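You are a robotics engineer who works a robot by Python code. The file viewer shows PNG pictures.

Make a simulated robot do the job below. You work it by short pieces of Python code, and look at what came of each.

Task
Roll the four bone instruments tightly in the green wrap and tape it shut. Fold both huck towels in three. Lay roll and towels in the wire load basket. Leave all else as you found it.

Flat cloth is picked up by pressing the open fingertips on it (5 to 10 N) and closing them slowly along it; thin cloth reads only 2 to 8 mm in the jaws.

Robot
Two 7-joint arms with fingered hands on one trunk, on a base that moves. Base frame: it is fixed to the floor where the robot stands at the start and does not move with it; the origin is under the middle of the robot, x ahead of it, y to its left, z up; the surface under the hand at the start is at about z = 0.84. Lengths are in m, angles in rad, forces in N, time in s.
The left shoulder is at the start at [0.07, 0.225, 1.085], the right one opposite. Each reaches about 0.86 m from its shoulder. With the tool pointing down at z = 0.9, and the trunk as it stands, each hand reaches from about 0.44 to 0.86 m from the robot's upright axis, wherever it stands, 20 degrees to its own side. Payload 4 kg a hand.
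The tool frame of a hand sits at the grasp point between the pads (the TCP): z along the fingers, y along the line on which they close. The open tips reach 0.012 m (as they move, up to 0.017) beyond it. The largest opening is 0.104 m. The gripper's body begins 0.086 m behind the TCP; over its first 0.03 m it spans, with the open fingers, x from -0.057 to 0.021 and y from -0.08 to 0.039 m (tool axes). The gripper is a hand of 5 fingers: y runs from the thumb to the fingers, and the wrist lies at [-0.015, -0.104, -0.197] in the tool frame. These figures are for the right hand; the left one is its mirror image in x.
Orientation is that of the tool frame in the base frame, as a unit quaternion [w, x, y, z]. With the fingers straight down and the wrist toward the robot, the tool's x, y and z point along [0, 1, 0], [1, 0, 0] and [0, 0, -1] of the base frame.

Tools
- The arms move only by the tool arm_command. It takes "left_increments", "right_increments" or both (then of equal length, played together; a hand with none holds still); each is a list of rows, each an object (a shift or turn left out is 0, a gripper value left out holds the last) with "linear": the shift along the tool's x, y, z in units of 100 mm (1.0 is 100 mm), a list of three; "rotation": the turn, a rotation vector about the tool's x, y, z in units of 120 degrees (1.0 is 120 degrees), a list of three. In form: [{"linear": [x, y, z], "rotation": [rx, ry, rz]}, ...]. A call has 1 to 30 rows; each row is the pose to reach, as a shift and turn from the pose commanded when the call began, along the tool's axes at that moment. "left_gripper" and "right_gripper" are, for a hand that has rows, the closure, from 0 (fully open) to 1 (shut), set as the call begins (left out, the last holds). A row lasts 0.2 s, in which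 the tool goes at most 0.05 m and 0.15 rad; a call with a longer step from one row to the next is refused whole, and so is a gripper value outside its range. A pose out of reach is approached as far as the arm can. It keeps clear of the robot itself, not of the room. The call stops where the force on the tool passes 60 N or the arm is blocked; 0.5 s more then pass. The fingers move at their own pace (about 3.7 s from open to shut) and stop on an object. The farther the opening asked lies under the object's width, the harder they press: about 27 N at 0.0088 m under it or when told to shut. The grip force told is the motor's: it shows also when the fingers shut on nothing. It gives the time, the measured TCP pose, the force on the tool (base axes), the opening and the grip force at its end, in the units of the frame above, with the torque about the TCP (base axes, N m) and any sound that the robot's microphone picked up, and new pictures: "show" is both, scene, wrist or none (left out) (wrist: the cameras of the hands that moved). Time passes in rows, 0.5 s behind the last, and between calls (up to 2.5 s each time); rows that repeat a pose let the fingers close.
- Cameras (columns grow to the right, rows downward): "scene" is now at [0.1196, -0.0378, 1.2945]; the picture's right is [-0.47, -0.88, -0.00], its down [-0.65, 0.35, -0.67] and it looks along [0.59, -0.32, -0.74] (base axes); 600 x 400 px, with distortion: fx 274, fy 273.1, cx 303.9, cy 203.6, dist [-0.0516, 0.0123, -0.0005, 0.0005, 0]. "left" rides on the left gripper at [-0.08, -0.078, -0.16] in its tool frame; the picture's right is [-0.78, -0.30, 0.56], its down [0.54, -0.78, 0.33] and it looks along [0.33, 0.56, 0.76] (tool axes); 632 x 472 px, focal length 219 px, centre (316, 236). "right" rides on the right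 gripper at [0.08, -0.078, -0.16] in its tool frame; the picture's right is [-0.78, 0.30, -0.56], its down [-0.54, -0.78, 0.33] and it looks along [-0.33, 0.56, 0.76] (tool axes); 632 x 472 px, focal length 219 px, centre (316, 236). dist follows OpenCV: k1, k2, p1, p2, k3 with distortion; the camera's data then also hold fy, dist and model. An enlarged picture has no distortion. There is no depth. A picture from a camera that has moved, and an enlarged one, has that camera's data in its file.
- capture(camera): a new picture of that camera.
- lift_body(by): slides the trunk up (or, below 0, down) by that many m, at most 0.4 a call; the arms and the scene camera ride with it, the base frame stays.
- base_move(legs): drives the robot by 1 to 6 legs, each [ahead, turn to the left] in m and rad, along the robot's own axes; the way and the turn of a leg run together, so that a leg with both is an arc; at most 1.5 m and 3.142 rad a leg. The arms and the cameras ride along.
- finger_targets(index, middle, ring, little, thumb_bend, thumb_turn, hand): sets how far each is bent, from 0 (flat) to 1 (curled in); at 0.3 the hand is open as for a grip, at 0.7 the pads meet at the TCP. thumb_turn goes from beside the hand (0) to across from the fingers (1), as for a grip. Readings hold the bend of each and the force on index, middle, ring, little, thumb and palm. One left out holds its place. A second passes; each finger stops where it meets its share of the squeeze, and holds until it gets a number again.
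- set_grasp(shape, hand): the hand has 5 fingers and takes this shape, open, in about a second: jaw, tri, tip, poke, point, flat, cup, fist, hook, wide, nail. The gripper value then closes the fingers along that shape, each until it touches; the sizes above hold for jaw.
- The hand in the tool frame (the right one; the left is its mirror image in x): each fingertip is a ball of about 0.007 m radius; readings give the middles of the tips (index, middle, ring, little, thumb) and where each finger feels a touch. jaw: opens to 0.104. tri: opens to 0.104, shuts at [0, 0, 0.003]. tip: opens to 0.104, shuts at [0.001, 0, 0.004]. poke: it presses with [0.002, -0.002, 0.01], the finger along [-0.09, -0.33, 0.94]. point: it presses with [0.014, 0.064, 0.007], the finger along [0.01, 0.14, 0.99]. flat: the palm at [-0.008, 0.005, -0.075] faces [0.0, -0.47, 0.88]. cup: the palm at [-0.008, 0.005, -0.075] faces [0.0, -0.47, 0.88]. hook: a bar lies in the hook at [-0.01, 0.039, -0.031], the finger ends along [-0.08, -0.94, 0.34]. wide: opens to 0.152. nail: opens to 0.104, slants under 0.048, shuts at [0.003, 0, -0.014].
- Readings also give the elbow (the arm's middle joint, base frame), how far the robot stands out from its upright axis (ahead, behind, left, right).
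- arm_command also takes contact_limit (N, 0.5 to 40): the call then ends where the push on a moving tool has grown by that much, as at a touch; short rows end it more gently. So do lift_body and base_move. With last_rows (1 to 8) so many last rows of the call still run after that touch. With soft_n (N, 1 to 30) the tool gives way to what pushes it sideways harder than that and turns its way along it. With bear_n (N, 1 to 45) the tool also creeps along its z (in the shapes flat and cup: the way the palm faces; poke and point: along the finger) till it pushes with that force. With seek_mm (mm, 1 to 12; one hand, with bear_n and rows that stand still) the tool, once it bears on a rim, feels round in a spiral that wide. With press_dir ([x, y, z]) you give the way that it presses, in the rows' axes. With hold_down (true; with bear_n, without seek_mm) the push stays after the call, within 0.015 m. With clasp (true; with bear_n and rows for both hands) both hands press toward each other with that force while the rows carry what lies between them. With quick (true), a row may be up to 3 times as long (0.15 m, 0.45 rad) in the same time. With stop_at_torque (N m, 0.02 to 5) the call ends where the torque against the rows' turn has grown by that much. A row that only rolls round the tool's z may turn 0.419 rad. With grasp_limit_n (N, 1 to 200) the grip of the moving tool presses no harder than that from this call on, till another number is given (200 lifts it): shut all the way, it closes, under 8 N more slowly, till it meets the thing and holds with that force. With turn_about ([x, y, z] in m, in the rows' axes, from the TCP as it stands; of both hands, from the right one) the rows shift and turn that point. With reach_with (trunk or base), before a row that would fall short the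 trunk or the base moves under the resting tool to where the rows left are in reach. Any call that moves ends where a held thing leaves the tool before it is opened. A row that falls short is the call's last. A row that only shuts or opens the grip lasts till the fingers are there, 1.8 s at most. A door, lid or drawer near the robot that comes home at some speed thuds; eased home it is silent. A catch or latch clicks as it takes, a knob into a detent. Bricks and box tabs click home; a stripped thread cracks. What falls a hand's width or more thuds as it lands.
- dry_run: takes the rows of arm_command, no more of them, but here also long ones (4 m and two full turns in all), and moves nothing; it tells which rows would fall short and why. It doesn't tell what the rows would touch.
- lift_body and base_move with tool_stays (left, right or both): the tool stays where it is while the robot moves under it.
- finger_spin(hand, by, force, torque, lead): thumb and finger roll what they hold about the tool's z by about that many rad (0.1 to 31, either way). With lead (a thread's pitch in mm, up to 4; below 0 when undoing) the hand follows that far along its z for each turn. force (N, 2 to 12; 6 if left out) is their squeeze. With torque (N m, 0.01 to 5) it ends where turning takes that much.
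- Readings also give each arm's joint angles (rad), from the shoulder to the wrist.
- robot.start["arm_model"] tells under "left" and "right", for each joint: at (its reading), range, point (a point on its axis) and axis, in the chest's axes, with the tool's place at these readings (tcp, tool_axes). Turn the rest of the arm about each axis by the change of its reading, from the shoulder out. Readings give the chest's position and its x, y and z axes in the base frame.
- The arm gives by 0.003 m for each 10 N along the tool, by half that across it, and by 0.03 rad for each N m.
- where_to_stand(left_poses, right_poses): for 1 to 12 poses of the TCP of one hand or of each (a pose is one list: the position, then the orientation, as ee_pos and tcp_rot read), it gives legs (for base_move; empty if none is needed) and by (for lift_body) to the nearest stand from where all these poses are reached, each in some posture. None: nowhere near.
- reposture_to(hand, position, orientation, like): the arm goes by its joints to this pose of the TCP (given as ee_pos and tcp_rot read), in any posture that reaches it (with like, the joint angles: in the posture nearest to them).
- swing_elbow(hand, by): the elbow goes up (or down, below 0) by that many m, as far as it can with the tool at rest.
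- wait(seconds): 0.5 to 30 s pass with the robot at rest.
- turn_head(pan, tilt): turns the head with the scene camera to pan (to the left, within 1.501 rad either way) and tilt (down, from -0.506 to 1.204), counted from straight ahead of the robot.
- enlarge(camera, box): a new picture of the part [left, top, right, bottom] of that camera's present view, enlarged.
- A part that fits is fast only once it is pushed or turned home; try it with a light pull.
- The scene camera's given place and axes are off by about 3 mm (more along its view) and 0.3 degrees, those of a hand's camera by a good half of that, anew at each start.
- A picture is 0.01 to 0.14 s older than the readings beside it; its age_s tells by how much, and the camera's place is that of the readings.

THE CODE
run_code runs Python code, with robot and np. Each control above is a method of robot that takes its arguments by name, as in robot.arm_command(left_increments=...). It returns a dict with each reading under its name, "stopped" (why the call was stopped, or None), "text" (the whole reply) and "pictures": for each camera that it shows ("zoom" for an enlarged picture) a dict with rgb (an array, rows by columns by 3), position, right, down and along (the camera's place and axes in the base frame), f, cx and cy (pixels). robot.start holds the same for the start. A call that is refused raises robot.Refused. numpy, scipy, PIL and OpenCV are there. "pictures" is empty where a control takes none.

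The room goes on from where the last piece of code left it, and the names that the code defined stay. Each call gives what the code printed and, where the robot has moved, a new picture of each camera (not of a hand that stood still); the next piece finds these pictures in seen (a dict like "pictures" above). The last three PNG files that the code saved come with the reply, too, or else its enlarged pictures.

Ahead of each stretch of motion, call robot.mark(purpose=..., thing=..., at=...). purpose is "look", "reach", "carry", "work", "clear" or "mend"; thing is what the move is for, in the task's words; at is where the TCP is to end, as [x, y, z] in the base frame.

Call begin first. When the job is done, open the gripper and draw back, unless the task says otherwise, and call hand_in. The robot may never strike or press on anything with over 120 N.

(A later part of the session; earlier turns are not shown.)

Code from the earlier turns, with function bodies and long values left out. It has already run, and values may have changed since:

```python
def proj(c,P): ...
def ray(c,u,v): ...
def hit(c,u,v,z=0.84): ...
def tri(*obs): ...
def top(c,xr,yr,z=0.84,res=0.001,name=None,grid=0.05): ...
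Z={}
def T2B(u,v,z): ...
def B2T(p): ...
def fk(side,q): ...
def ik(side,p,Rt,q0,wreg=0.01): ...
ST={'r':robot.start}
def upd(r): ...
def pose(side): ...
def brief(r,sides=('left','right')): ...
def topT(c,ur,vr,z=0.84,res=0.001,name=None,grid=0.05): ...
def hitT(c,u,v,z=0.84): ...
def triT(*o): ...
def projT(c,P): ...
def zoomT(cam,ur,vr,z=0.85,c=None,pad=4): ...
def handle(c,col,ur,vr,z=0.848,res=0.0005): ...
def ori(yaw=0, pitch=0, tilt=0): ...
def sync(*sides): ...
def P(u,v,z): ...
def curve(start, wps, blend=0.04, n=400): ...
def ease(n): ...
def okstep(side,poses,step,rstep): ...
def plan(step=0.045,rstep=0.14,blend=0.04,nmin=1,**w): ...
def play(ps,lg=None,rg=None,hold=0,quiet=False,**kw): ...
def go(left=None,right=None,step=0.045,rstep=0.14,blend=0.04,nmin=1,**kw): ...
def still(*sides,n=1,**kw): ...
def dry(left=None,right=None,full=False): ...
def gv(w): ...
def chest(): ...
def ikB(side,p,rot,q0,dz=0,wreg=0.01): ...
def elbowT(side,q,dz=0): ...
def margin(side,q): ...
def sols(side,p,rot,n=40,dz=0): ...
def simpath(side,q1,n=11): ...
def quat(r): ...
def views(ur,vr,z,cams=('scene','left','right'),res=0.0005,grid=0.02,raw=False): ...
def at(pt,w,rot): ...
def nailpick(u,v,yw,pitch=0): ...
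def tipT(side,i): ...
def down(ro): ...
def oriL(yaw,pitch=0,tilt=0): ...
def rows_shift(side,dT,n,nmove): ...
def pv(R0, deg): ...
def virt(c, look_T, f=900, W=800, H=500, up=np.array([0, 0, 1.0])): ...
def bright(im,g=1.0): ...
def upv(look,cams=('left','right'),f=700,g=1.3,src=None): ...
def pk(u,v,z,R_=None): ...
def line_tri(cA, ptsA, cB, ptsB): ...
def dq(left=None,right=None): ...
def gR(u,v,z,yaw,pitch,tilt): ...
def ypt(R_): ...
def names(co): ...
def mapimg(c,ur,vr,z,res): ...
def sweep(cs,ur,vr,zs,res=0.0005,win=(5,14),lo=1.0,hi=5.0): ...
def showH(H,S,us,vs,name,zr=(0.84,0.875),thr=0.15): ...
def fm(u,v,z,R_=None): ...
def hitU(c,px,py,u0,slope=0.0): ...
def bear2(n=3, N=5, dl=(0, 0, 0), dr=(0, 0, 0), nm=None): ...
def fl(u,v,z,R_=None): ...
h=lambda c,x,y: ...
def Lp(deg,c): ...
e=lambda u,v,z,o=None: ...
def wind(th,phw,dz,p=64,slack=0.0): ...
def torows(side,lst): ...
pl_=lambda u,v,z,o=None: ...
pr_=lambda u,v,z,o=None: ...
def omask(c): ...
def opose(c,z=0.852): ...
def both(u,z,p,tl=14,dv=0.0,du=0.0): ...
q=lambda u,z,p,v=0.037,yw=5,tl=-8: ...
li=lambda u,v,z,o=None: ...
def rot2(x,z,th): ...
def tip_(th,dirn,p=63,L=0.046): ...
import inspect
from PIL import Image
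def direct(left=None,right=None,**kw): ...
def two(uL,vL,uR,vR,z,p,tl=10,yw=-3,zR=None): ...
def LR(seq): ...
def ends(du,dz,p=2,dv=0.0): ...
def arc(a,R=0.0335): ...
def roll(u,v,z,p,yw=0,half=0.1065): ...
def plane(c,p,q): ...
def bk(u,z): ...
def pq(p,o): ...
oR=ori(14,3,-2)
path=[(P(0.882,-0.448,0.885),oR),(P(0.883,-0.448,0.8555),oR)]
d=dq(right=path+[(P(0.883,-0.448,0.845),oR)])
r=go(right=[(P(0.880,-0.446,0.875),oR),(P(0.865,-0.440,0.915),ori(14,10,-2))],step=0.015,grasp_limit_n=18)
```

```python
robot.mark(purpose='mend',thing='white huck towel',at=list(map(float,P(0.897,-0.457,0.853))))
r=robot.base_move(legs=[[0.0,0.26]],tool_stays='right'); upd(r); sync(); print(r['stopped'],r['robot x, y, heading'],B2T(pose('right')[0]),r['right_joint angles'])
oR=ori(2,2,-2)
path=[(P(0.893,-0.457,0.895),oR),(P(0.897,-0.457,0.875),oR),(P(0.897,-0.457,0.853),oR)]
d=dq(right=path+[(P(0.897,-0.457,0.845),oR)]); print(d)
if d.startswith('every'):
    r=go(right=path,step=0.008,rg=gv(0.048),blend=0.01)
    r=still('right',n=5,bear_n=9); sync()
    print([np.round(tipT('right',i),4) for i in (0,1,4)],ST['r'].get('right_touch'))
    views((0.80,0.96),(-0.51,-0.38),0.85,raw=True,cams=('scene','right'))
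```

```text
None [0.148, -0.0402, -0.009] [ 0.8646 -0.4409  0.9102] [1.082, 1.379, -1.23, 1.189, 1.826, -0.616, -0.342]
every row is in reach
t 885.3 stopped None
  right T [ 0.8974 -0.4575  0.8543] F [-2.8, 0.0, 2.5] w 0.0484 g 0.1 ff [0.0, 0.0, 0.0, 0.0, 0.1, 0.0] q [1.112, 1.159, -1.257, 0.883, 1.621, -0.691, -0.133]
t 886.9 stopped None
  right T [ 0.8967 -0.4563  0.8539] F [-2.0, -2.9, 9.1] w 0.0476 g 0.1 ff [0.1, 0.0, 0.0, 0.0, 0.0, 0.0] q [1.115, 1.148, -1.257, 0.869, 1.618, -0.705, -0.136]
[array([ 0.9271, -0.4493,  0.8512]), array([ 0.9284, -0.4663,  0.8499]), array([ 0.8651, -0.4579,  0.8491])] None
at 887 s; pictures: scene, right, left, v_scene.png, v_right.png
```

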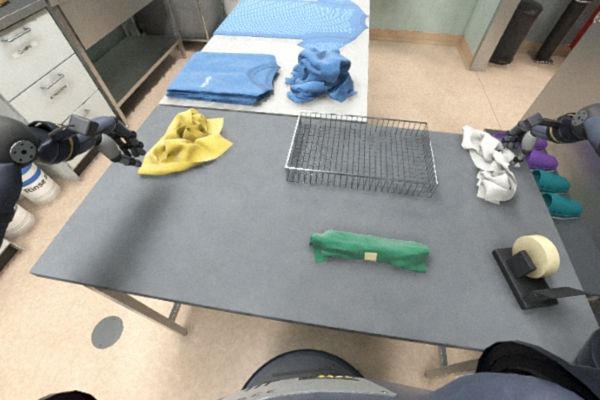

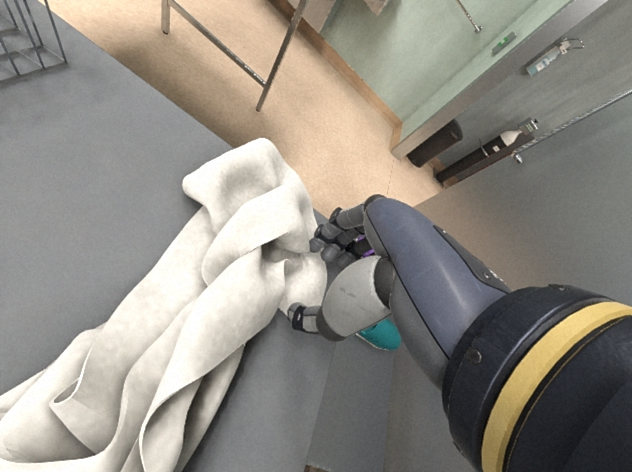

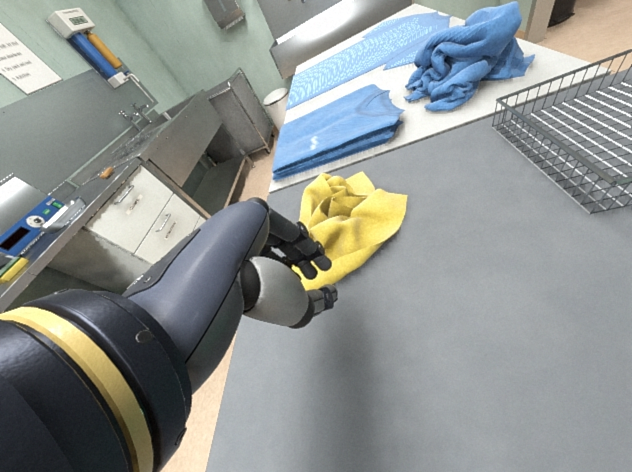

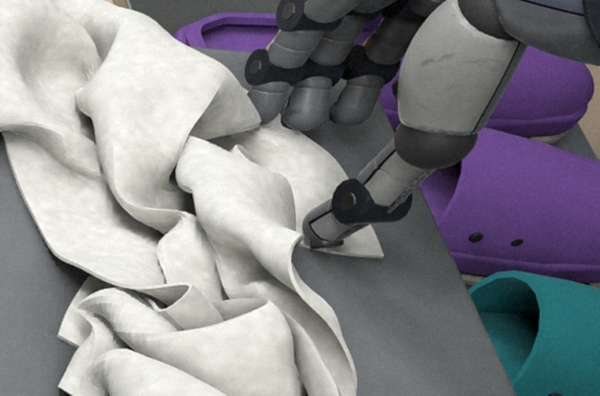

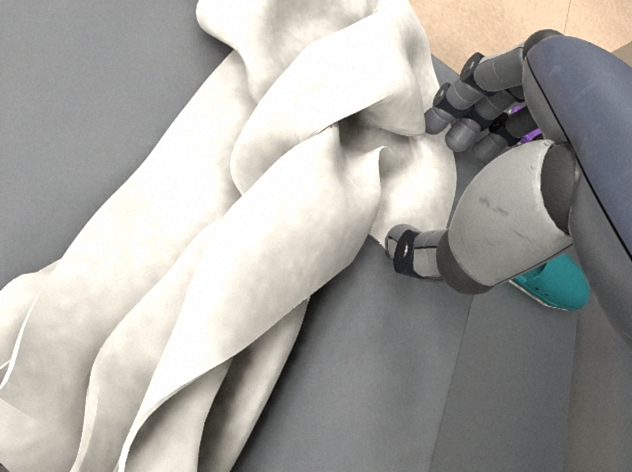

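```python
p0=B2T(pose('right')[0])
rows=[(P(p0[0],p0[1]+0.0006*min(k,10),p0[2]),oR) for k in range(1,15)]
r=direct(right=rows,bear_n=8,rg=1.0,grasp_limit_n=7); sync()
r=still('right',n=3,rg=1.0,grasp_limit_n=25); sync()
print([np.round(tipT('right',i),4) for i in (0,1,4)],ST['r'].get('right_touch'))
views((0.82,0.95),(-0.50,-0.40),0.855,raw=True,cams=('scene','right'))
```

```text
t 889.9 stopped None
  left T [0.6157 0.433  0.9799] F [-2.3, -0.7, -0.3] w 0.0112 g 0.0 ff [0.1, 0.0, 0.1, 0.0, 0.2, 0.0] q [0.461, 0.908, -0.178, 1.995, 0.927, -1.271, 0.557]
  right T [ 0.896  -0.4502  0.8539] F [-2.6, -1.7, 8.1] w 0.0 g 7.2 ff [0.1, 0.0, 0.1, 0.0, 0.1, 0.0] q [1.114, 1.155, -1.26, 0.897, 1.599, -0.7, -0.091]
t 890.7 stopped None
  right T [ 0.896  -0.4496  0.8535] F [-2.2, -0.4, 7.1] w 0.0 g 24.4 ff [0.1, 0.0, 0.0, 0.0, 0.0, 0.1] q [1.114, 1.155, -1.26, 0.899, 1.599, -0.698, -0.091]
[array([ 0.8993, -0.4426,  0.8497]), array([ 0.8971, -0.4634,  0.8491]), array([ 0.8873, -0.4495,  0.8511])] None
at 891 s; pictures: scene, right, v_scene.png, v_right.png
```

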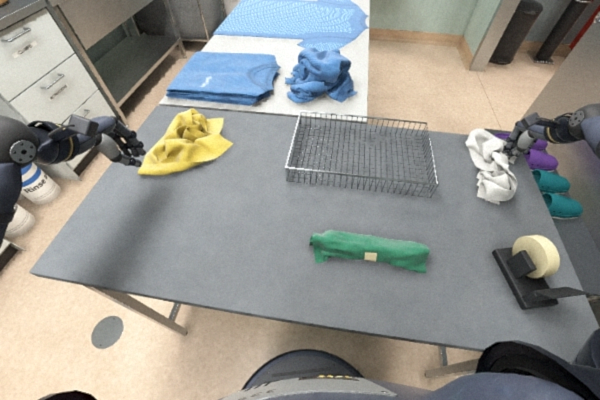

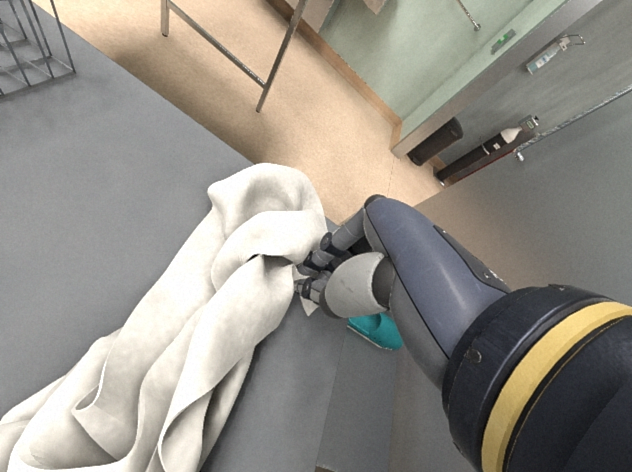

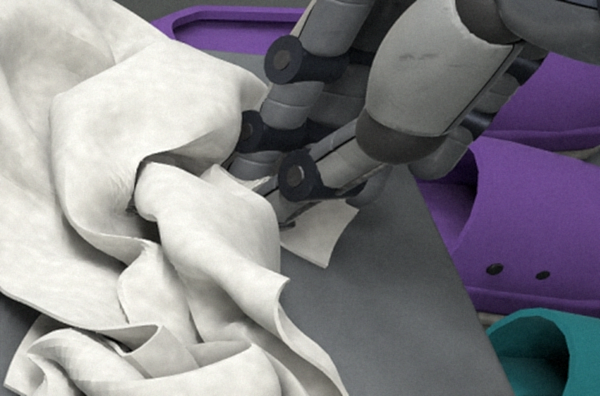

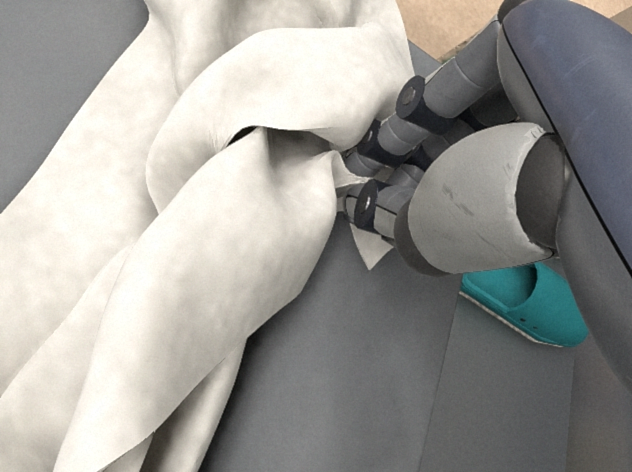

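```python
robot.mark(purpose='carry',thing='white huck towel',at=list(map(float,P(0.870,-0.425,0.935))))
r=go(right=[(P(0.893,-0.447,0.875),oR),(P(0.882,-0.436,0.905),ori(2,6,-2)),(P(0.870,-0.425,0.935),ori(2,12,-2))],step=0.010,grasp_limit_n=25)
views((0.74,0.97),(-0.51,-0.33),0.89,raw=True,cams=('scene','right'))
```

```text
t 893.3 stopped None
  right T [ 0.8709 -0.4261  0.9306] F [-2.4, -0.7, -0.4] w 0.0 g 24.5 ff [0.1, 0.1, 0.1, 0.0, 0.0, 0.0] q [1.115, 1.408, -1.244, 1.363, 1.353, -0.585, 0.276]
at 893 s; pictures: scene, right, v_scene.png, v_right.png
```

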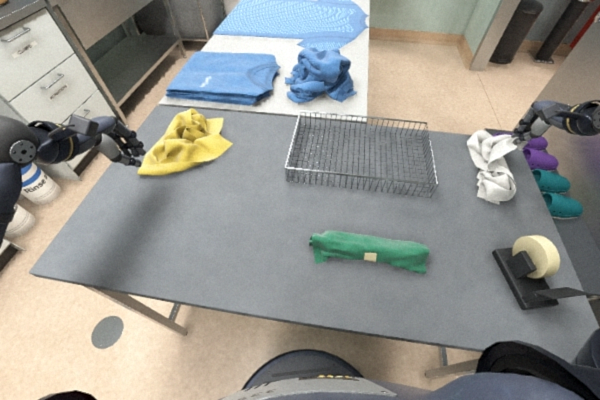

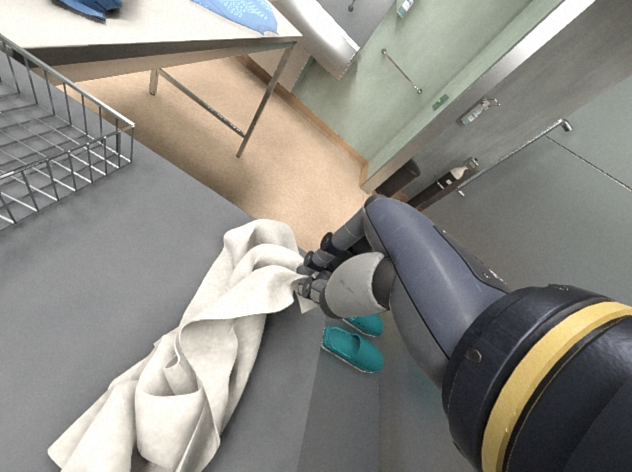

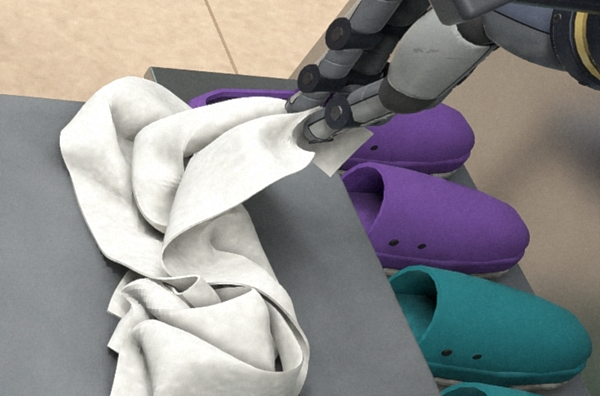

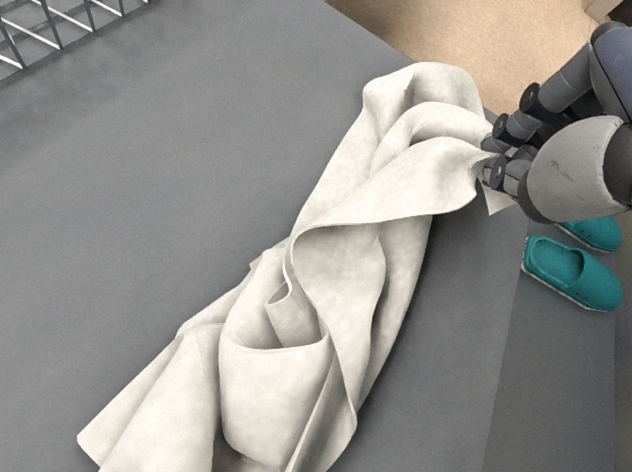

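```python
sync()
path=[(P(0.835,-0.395,1.02),ori(4,28,-2)),(P(0.795,-0.365,1.13),ori(6,45,-2)),(P(0.775,-0.350,1.20),ori(8,55,-2))]
print(dq(right=path))
robot.mark(purpose='carry',thing='white huck towel',at=list(map(float,P(0.775,-0.35,1.36))))
r=go(right=path,step=0.022,grasp_limit_n=25)
r=robot.lift_body(by=0.16); upd(r); sync(); print(r['stopped'],B2T(pose('right')[0]),r['right_gripper_force'],r['trunk travel left (down, up)'])
r=robot.capture(camera='scene'); Image.fromarray(r['pictures']['scene']['rgb']).resize((1200,800),Image.LANCZOS).save('s.png')
```

```text
every row is in reach
t 896.8 stopped None
  right T [ 0.7748 -0.35    1.1999] F [-1.9, -1.3, -2.5] w 0.0 g 25.0 ff [0.1, 0.1, 0.0, 0.1, 0.1, 0.0] q [1.485, 1.876, -1.309, 2.103, 0.426, -0.344, 1.251]
None [ 0.7753 -0.3502  1.36  ] 25.4 [-0.825, 0.115]
at 900 s; pictures: scene, right, left, s.png
```

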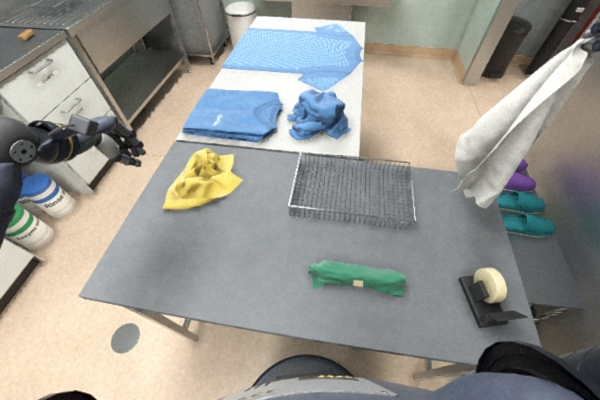

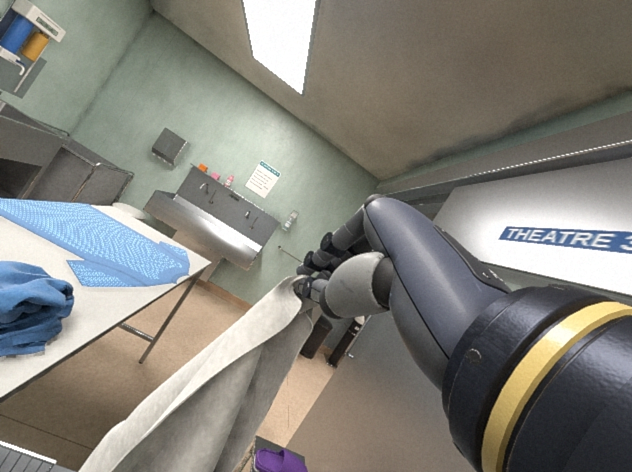

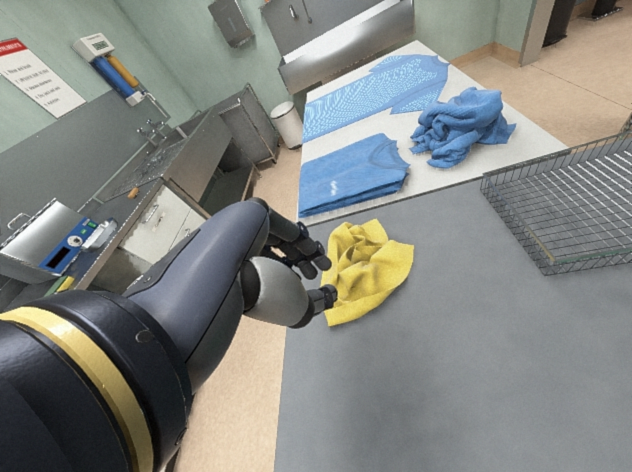

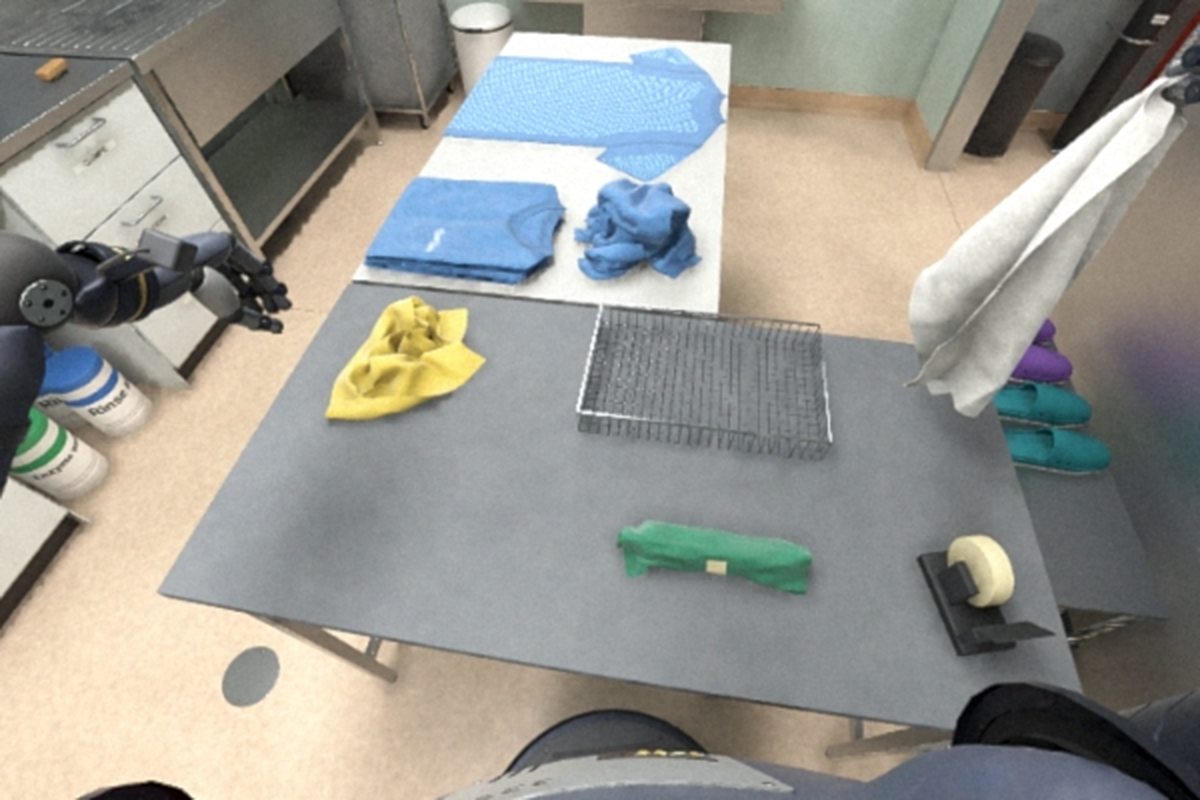

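```python
robot.mark(purpose='carry',thing='white huck towel',at=list(map(float,P(0.66,0.36,1.36))))
r=robot.base_move(legs=[[0.0,-1.03]],tool_stays='right'); upd(r); sync()
print(r['stopped'],r['robot x, y, heading'],B2T(pose('right')[0]),B2T(pose('left')[0]),r['right_gripper_force'],r['stands out'])
```

```text
None [0.1455, -0.0406, -1.043] [ 0.7745 -0.3515  1.3602] [ 0.7617 -0.1776  1.1391] 25.1 [0.73, 0.27, 0.56, 0.32]
at 909 s; pictures: scene, left
```

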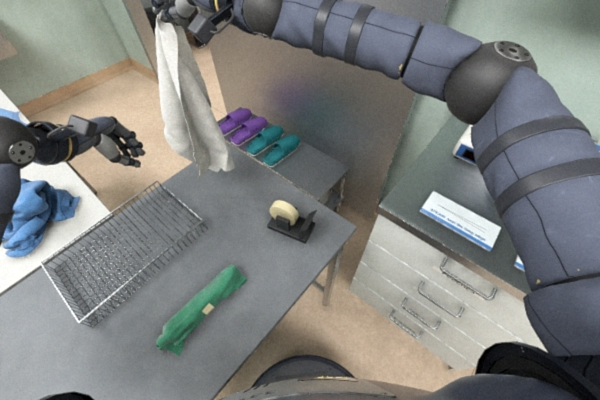

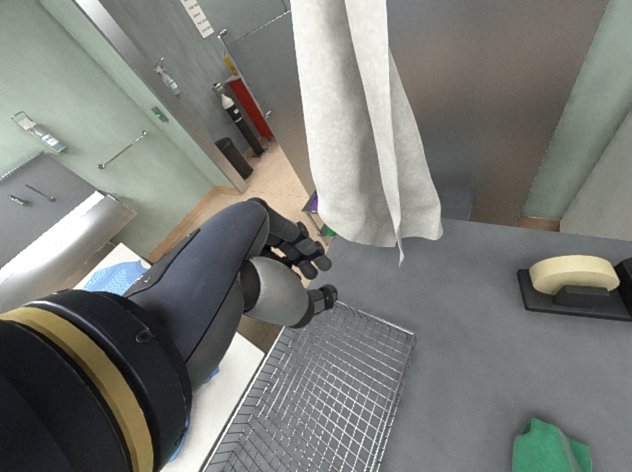

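```python
r=robot.base_move(legs=[[-0.35,0.0],[0.10,0.778]]); upd(r); sync()
xy=r['robot x, y, heading']; print(r['stopped'],xy,B2T(np.array([xy[0],xy[1],0])),B2T(pose('right')[0]),B2T(pose('left')[0]),r['right_gripper_force'],r['stands out'])
```

```text
None [0.0503, 0.2012, -0.278] [-0.0042  0.2073  0.    ] [0.6891 0.383  1.3601] [0.5594 0.4999 1.1389] 25.4 [0.73, 0.27, 0.56, 0.32]
at 916 s; pictures: scene, right, left
```

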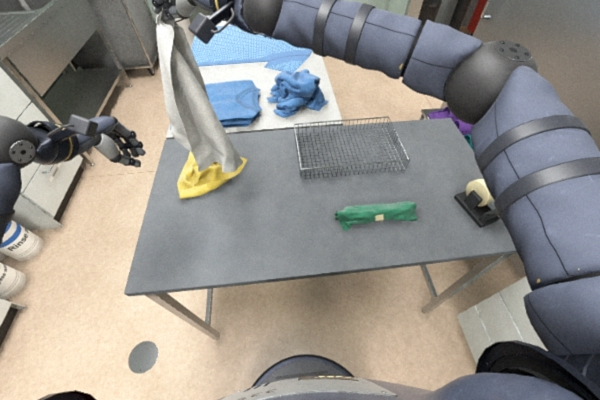

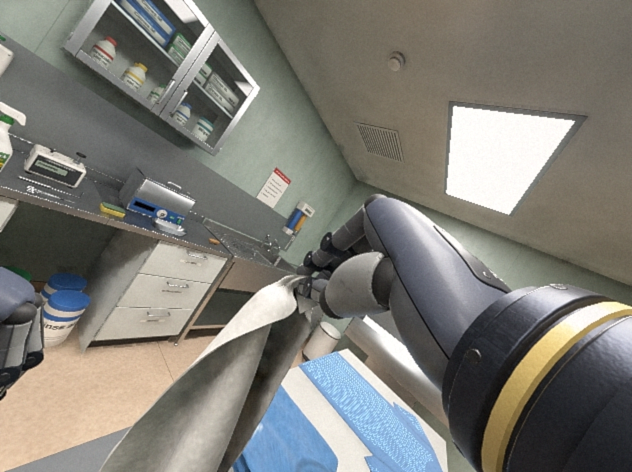

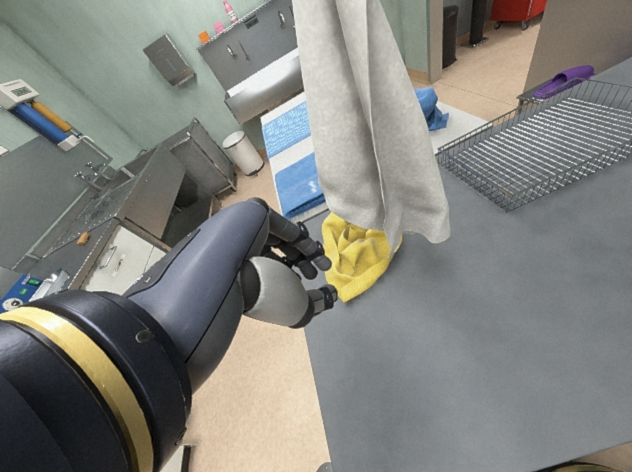

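```python
path=[(P(0.640,0.27,1.35),ori(35,58,-2)),(P(0.585,0.15,1.33),ori(20,60,-2))]
print(dq(right=path))
robot.mark(purpose='carry',thing='white huck towel',at=list(map(float,path[-1][0])))
r=go(right=path,step=0.022,rstep=0.06,grasp_limit_n=25)
def zoomP(cam,pts,pad=15,name=None,up_=1):
    c=robot.capture(camera=cam)['pictures'][cam]
    px=np.array([projT(c,*p) if False else proj(c,P(*p)) for p in pts]).reshape(len(pts),-1)[:,:2]
    H,W_=c['rgb'].shape[:2]
    l,t=px.min(0)-pad; rr,b=px.max(0)+pad
    l=max(0,l);t=max(0,t);rr=min(W_,rr);b=min(H,b)
    z=robot.enlarge(camera=cam,box=[int(l),int(t),int(rr),int(b)])['pictures']['zoom']
    Z[cam]=z
    im=Image.fromarray(z['rgb'])
    if up_!=1: im=im.resize((im.width*up_,im.height*up_),Image.LANCZOS)
    im.save(name or f'v_{cam}.png'); return z
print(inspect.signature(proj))
for cam in ('scene','left'):
    zoomP(cam,[(0.585,0.15,1.33),(0.585,0.25,0.90),(0.585,0.05,0.90),(0.5,0.15,0.92),(0.67,0.15,0.92)])
```

```text
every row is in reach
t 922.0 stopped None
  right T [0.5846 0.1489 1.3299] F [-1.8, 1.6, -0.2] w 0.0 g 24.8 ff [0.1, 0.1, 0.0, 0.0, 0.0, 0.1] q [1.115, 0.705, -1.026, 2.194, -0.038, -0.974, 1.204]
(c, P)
at 923 s; pictures: scene, right, v_scene.png, v_left.png
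```

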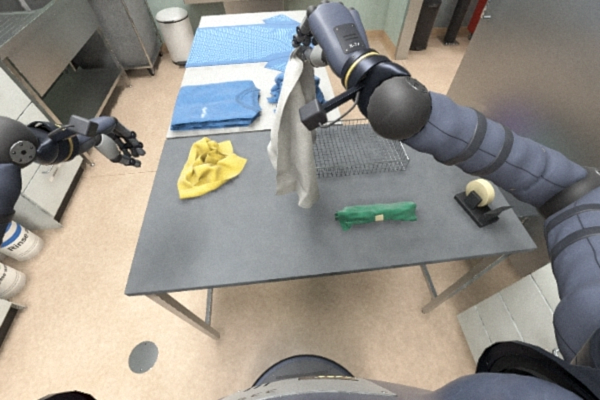

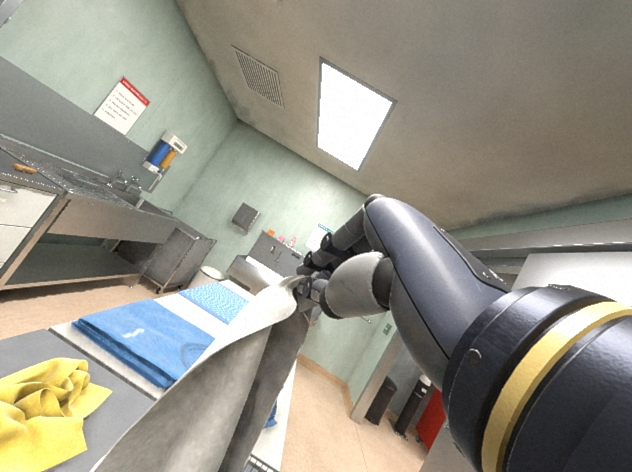

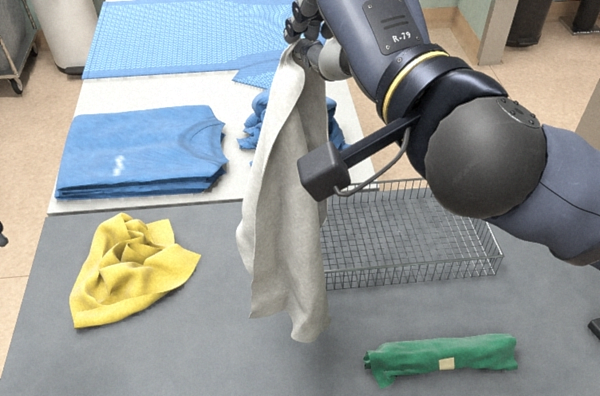

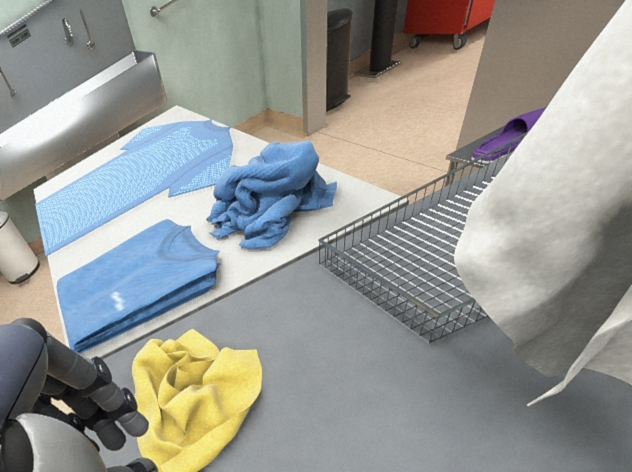

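```python
cn=triT((Z['scene'],250,318),(Z['left'],528,405)); print(cn, np.linalg.norm(cn[0]-B2T(pose('right')[0])))
c0=cn[0]
for cam in ('scene','left'):
    zoomP(cam,[(c0[0],c0[1]+0.07,c0[2]+0.2),(c0[0],c0[1]-0.12,c0[2]-0.08),(c0[0]+0.12,c0[1],c0[2]),(c0[0]-0.05,c0[1],c0[2]-0.05)],up_=2)
```

```text
(array([0.5553, 0.2257, 0.9723]), array([0.0031, 0.0031])) 0.3669000312657681
at 925 s; pictures: v_scene.png, v_left.png
```

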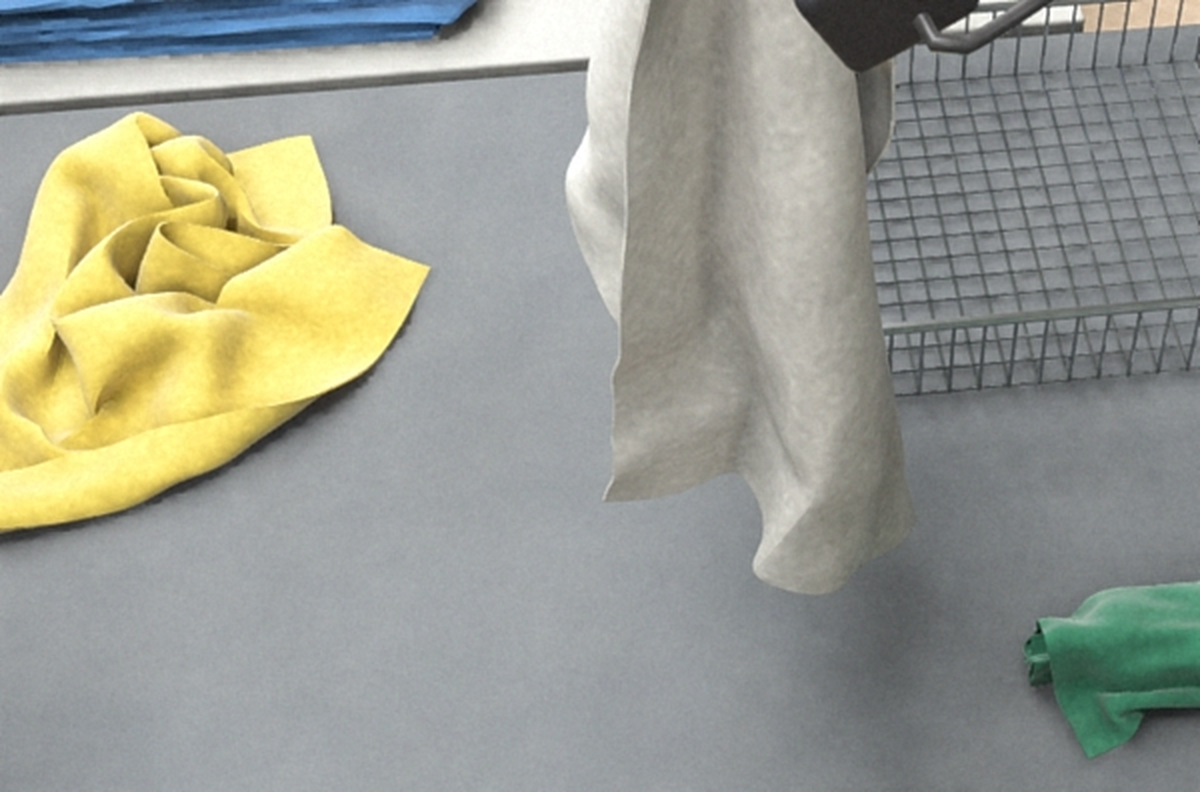

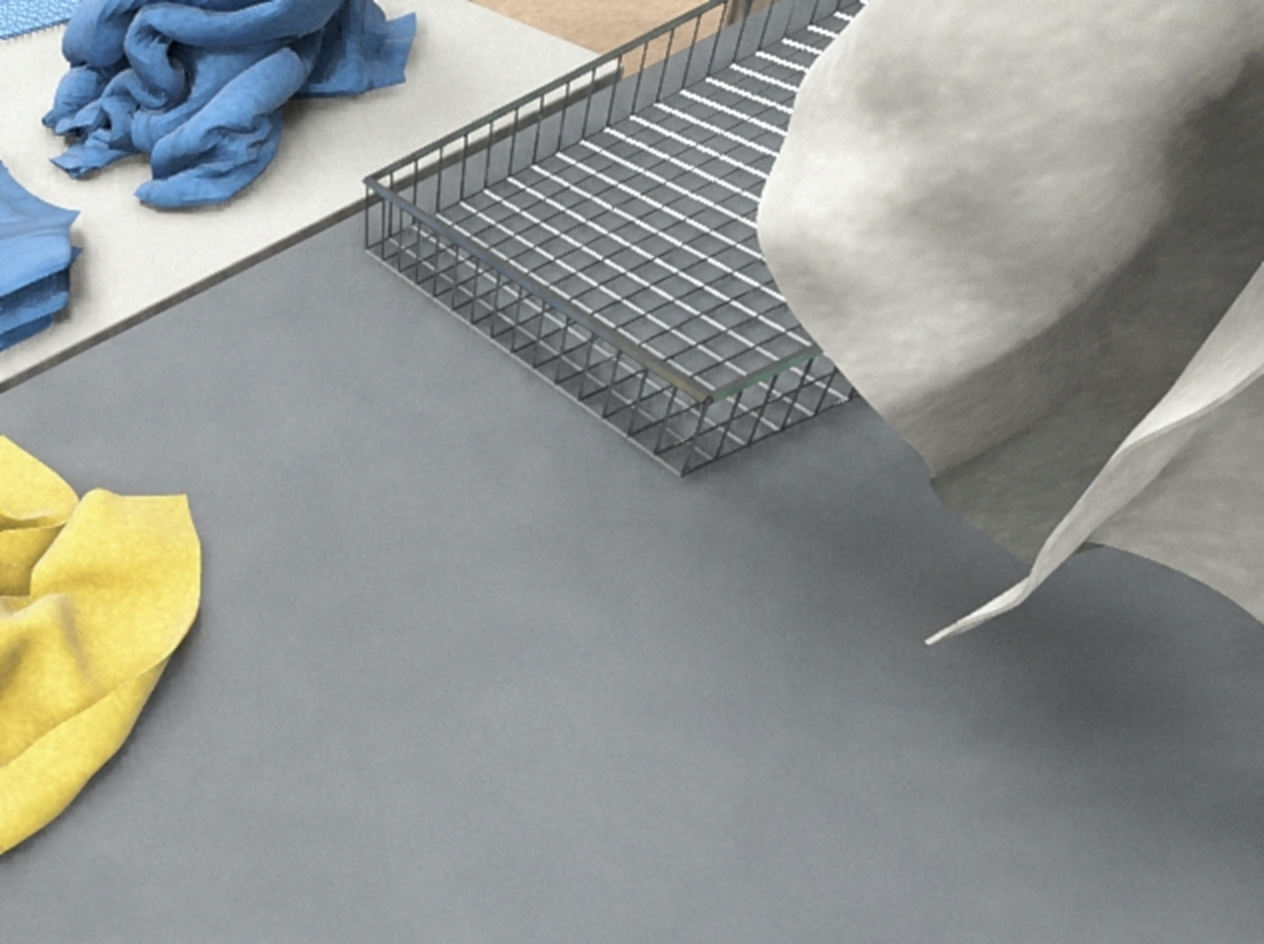

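```python
def epi(c1,p1,c2,poly):
    # point p1 in picture c1 against a polyline in picture c2
    best=None
    pts=np.array(poly,float)
    for a,b in zip(pts[:-1],pts[1:]):
        for t in np.linspace(0,1,41):
            qq=a+(b-a)*t
            X,e_=triT((c1,*p1),(c2,*qq))
            if best is None or e_.max()<best[1]: best=(X,e_.max(),qq)
    return best
polyS=np.array([(604,501),(612,470),(613,375),(619,355),(622,200),(630,100),(645,5)])/2
for p_ in [(927,642),(1025,595),(1070,515),(1125,445),(1200,410),(1262,368),(1200,352),(1262,268)]:
    b=epi(Z['left'],np.array(p_)/2,Z['scene'],polyS); print(p_,np.round(b[0],4),round(b[1],4),b[2]*2)
polyB=np.array([(604,501),(680,490),(735,472),(752,485),(762,535)])/2
for p_ in [(1025,600),(1090,545),(1150,555),(1262,622)]:
    b=epi(Z['left'],np.array(p_)/2,Z['scene'],polyB); print('bottom',p_,np.round(b[0],4),round(b[1],4),b[2]*2)
print(B2T(np.array(Z['left']['position'])),B2T(np.array(Z['scene']['position'])))
```

```text
(927, 642) [0.5618 0.2271 0.9662] 0.0007 [604. 501.]
(1025, 595) [0.5532 0.2221 0.9939] 0.0001 [611.    473.875]
(1070, 515) [0.5572 0.219  1.0195] 0.0001 [612.525 420.125]
(1125, 445) [0.558  0.2169 1.0414] 0.0002 [612.975 377.375]
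(1200, 410) [0.5529 0.2145 1.0551] 0.0 [617.2 361. ]
(1262, 368) [0.5505 0.2129 1.0679] 0.0002 [619.3 339.5]
(1200, 352) [0.5598 0.2125 1.0655] 0.0002 [619.6 324. ]
(1262, 268) [0.561  0.2105 1.0847] 0.0001 [620.425 281.375]
bottom (1025, 600) [0.5593 0.2061 0.9723] 0.0001 [657.2 493.3]
bottom (1090, 545) [0.5711 0.1695 0.9575] 0.0 [751.15 484.35]
bottom (1150, 555) [0.5535 0.1868 0.9843] 0.0001 [707.5 481. ]
bottom (1262, 622) [0.521  0.2186 1.0196] 0.0 [619.2 498.8]
[0.4513 0.463  1.2973] [0.1183 0.1958 1.5314]
at 925 s; pictures: none, as the robot has not moved
```

```python
sync()
oL=ori(8,0,70)
zt=B2T(P(0,0,0)+oL.as_matrix()[:,2]); print('tool z',zt)
tg=np.array([0.557,0.206,0.991])
path=[(P(0.55,0.40,1.08),ori(4,5,45)),(P(*(tg-0.085*zt)),oL),(P(*(tg-0.045*zt)),oL)]
print(dq(left=path+[(P(*tg),oL)]))
robot.mark(purpose='reach',thing='white huck towel',at=list(map(float,P(*tg))))
r=go(left=path,step=0.035,lg=gv(0.040),blend=0.03)
for cam in ('scene','left'):
    zoomP(cam,[(0.557,0.30,1.08),(0.557,0.13,0.93),(0.63,0.2,0.97),(0.50,0.22,0.95)],up_=2)
```

```text
tool z [ 0.1308 -0.9305 -0.342 ]
every row is in reach
t 928.0 stopped None
  left T [0.5512 0.2479 1.006 ] F [-4.8, 0.8, 1.3] w 0.038 g 0.1 ff [0.0, 0.1, 0.0, 0.1, 0.0, 0.1] q [0.122, 0.276, -0.269, 1.738, 1.037, -0.649, 0.604]
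at 928 s; pictures: scene, left, v_scene.png, v_left.png
```

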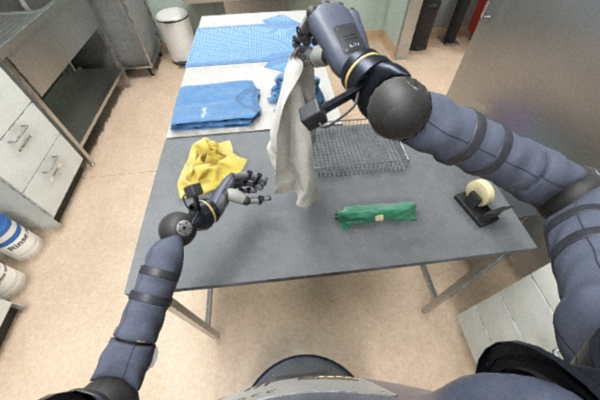

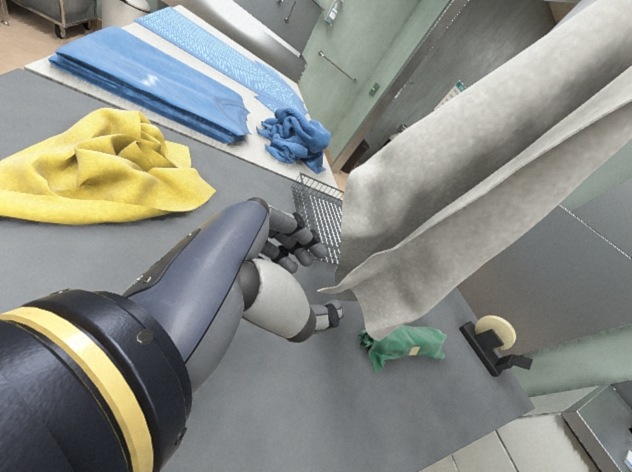

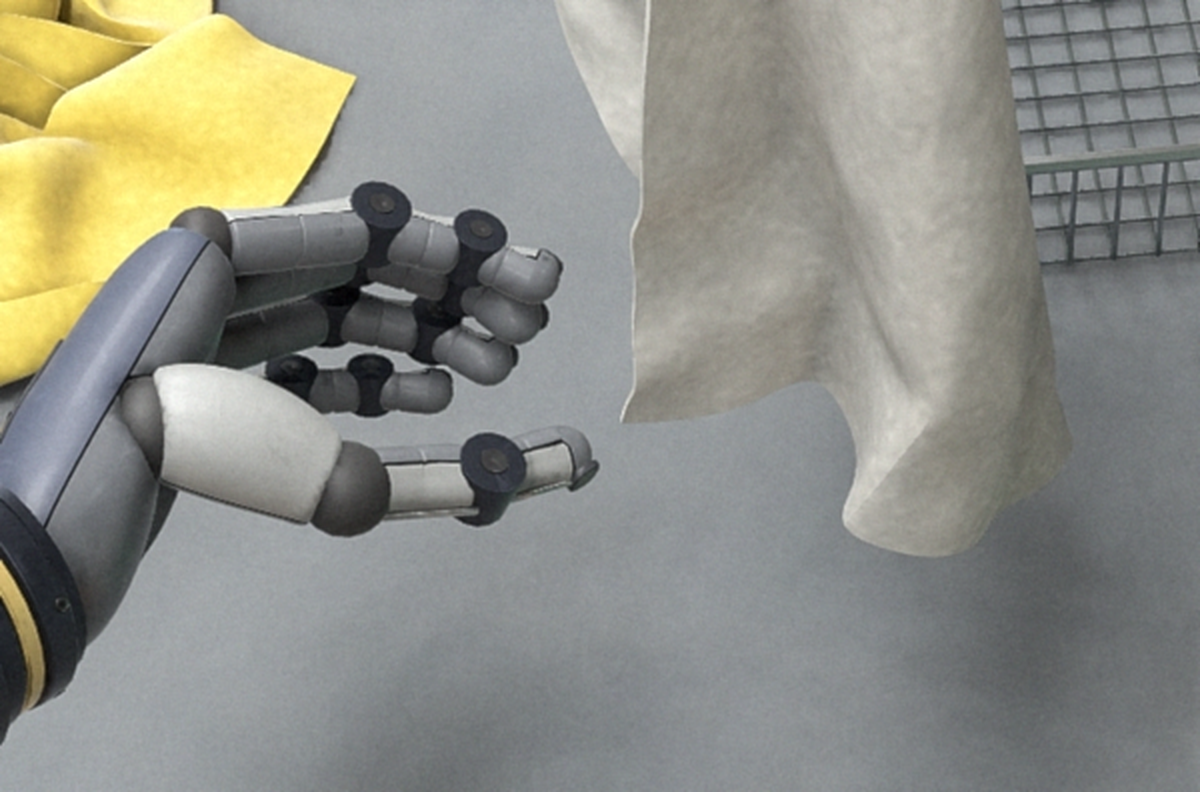

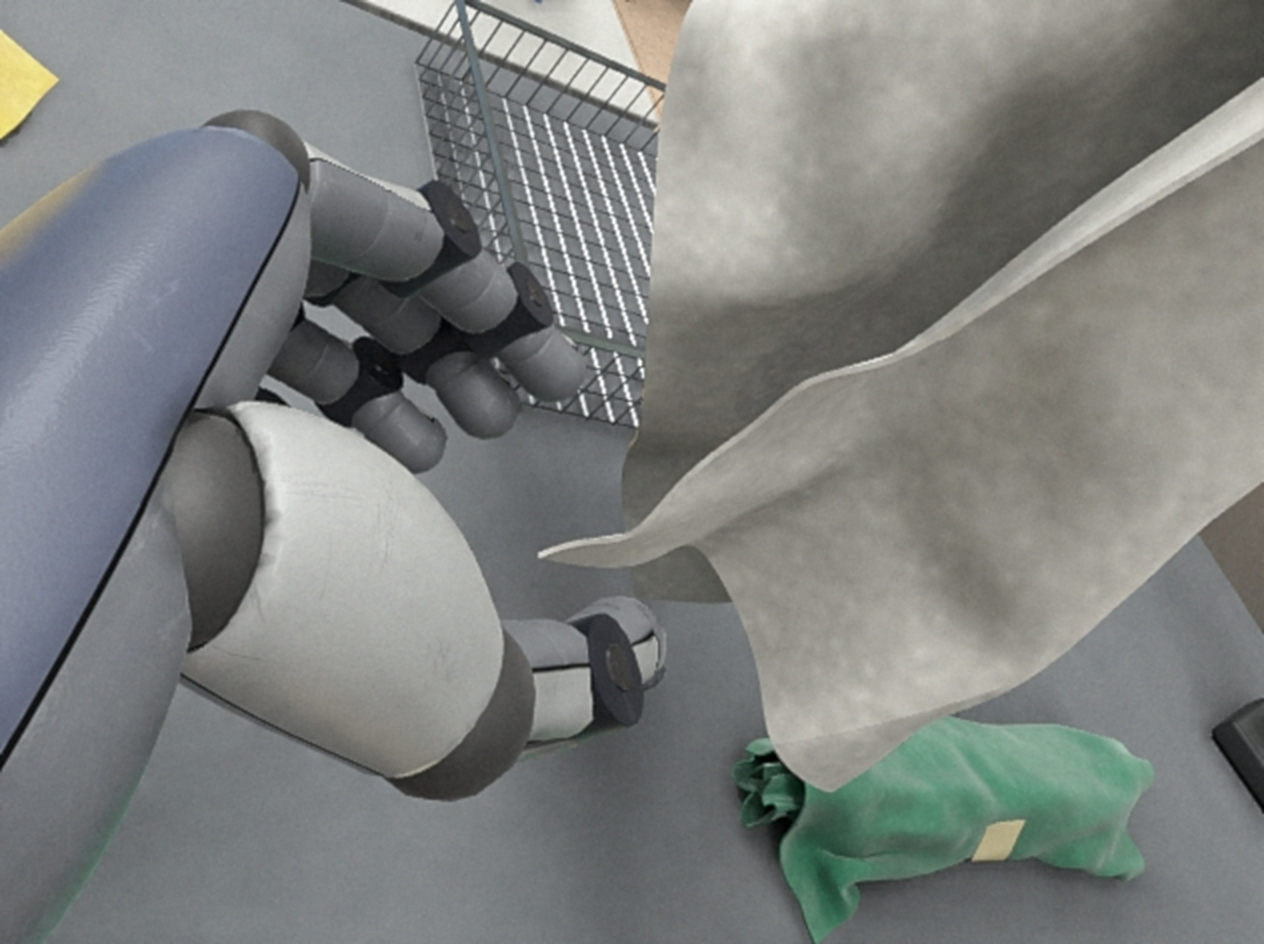

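```python
tip=triT((Z['scene'],311,210.5),(Z['left'],269.5,277.5)); print(tip)
tg=np.array([0.5585,tip[0][1]-0.021,tip[0][2]+0.025]); print(tg)
sync()
r=go(left=[(P(*tg),oL)],step=0.015)
r=still('left',n=8,lg=1.0,grasp_limit_n=20)
print([np.round(tipT('left',i),4) for i in (0,1,4)])
for cam in ('scene','left'):
    zoomP(cam,[(0.557,0.27,1.06),(0.557,0.14,0.94),(0.61,0.2,0.97),(0.51,0.22,0.95)])
```

```text
(array([0.5605, 0.2236, 0.967 ]), array([0., 0.]))
[0.5585 0.2026 0.992 ]
t 929.5 stopped None
  left T [0.558  0.2022 0.9931] F [-3.1, 0.1, 0.7] w 0.038 g 0.1 ff [0.0, 0.1, 0.0, 0.1, 0.0, 0.1] q [0.166, 0.213, -0.365, 1.662, 0.949, -0.569, 0.644]
t 931.6 stopped None
  left T [0.5589 0.2029 0.9921] F [-2.6, -0.7, 1.1] w 0.0 g 19.6 ff [0.0, 0.1, 0.1, 0.0, 0.0, 0.1] q [0.168, 0.215, -0.365, 1.658, 0.955, -0.565, 0.641]
[array([0.563 , 0.1974, 0.9968]), array([0.5617, 0.2027, 0.9804]), array([0.5503, 0.1991, 0.9906])]
at 932 s; pictures: scene, left, v_scene.png, v_left.png
```

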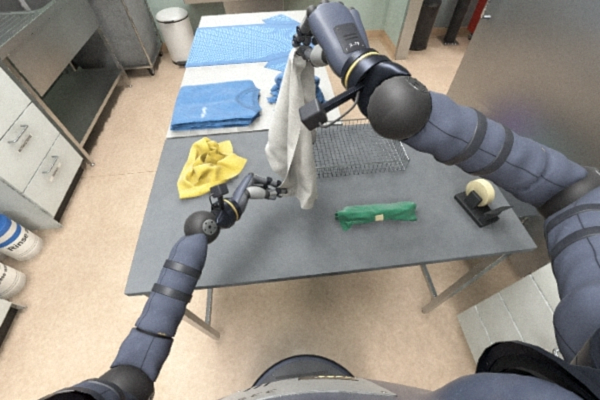

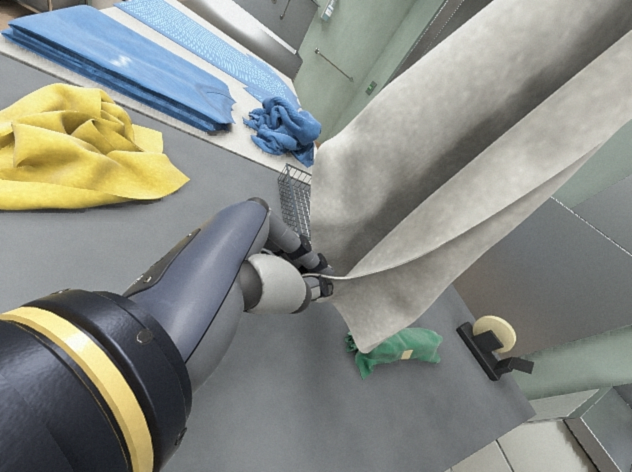

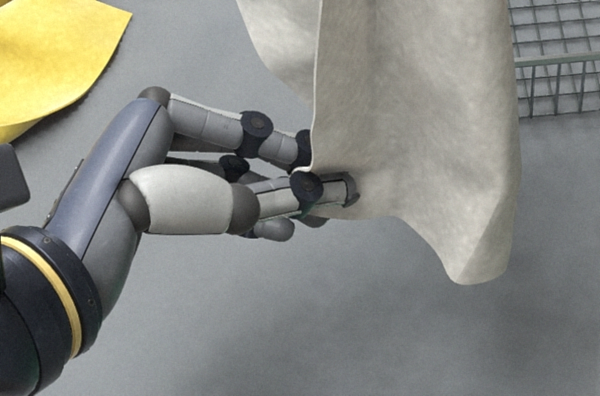

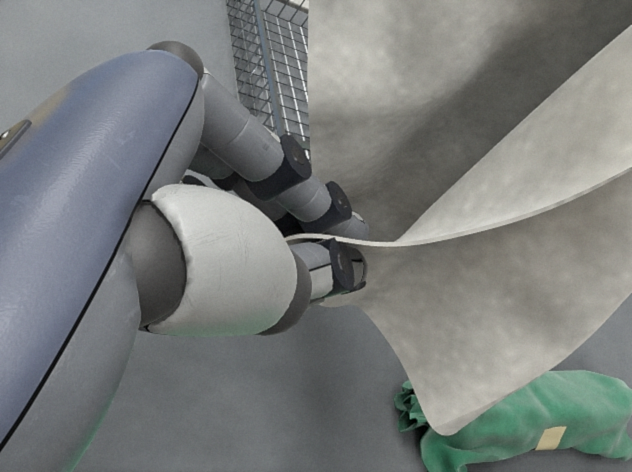

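```python
sync()
seq=[]
for a,zc,tl,pL,yR in ((70,1.175,58,10,17),(50,1.195,45,20,13),(25,1.215,28,32,9),(0,1.225,10,42,5)):
    c,s=np.cos(np.radians(a)),np.sin(np.radians(a)); hh=0.166
    vc=0.176+(0.215-0.176)*(1-a/81); 
    seq.append(((P(0.565+0.01*(1-a/81),vc+c*hh,zc-s*hh),ori(8*a/81,pL,tl)),(P(0.585-0.01*(1-a/81),vc-c*hh,zc+s*hh),ori(yR,42+18*a/81,-8+6*a/81))))
print(dq(**LR(seq)))
robot.mark(purpose='work',thing='white huck towel',at=list(map(float,seq[-1][0][0])))
r=go(**LR(seq),step=0.025,rstep=0.10,grasp_limit_n=22)
r=robot.wait(seconds=1.0); upd(r)
for cam in ('scene',):
    zoomP(cam,[(0.575,0.42,1.25),(0.575,0.0,1.25),(0.575,0.42,0.88),(0.575,0.0,0.88)],up_=2)
```

```text
every row is in reach
t 938.1 stopped None
  left T [0.5747 0.3806 1.2253] F [-1.3, -1.5, 1.2] w 0.0 g 22.2 ff [0.0, 0.0, 0.1, 0.0, 0.0, 0.0] q [0.452, 0.496, -0.274, 2.286, 0.176, -1.213, 0.613]
  right T [0.5752 0.0494 1.2249] F [-2.6, 0.7, 0.8] w 0.0 g 21.6 ff [0.0, 0.1, 0.0, 0.1, 0.0, 0.0] q [0.991, 0.951, -1.023, 2.255, 0.148, -1.052, 1.276]
at 940 s; pictures: scene, right, left, v_scene.png
```

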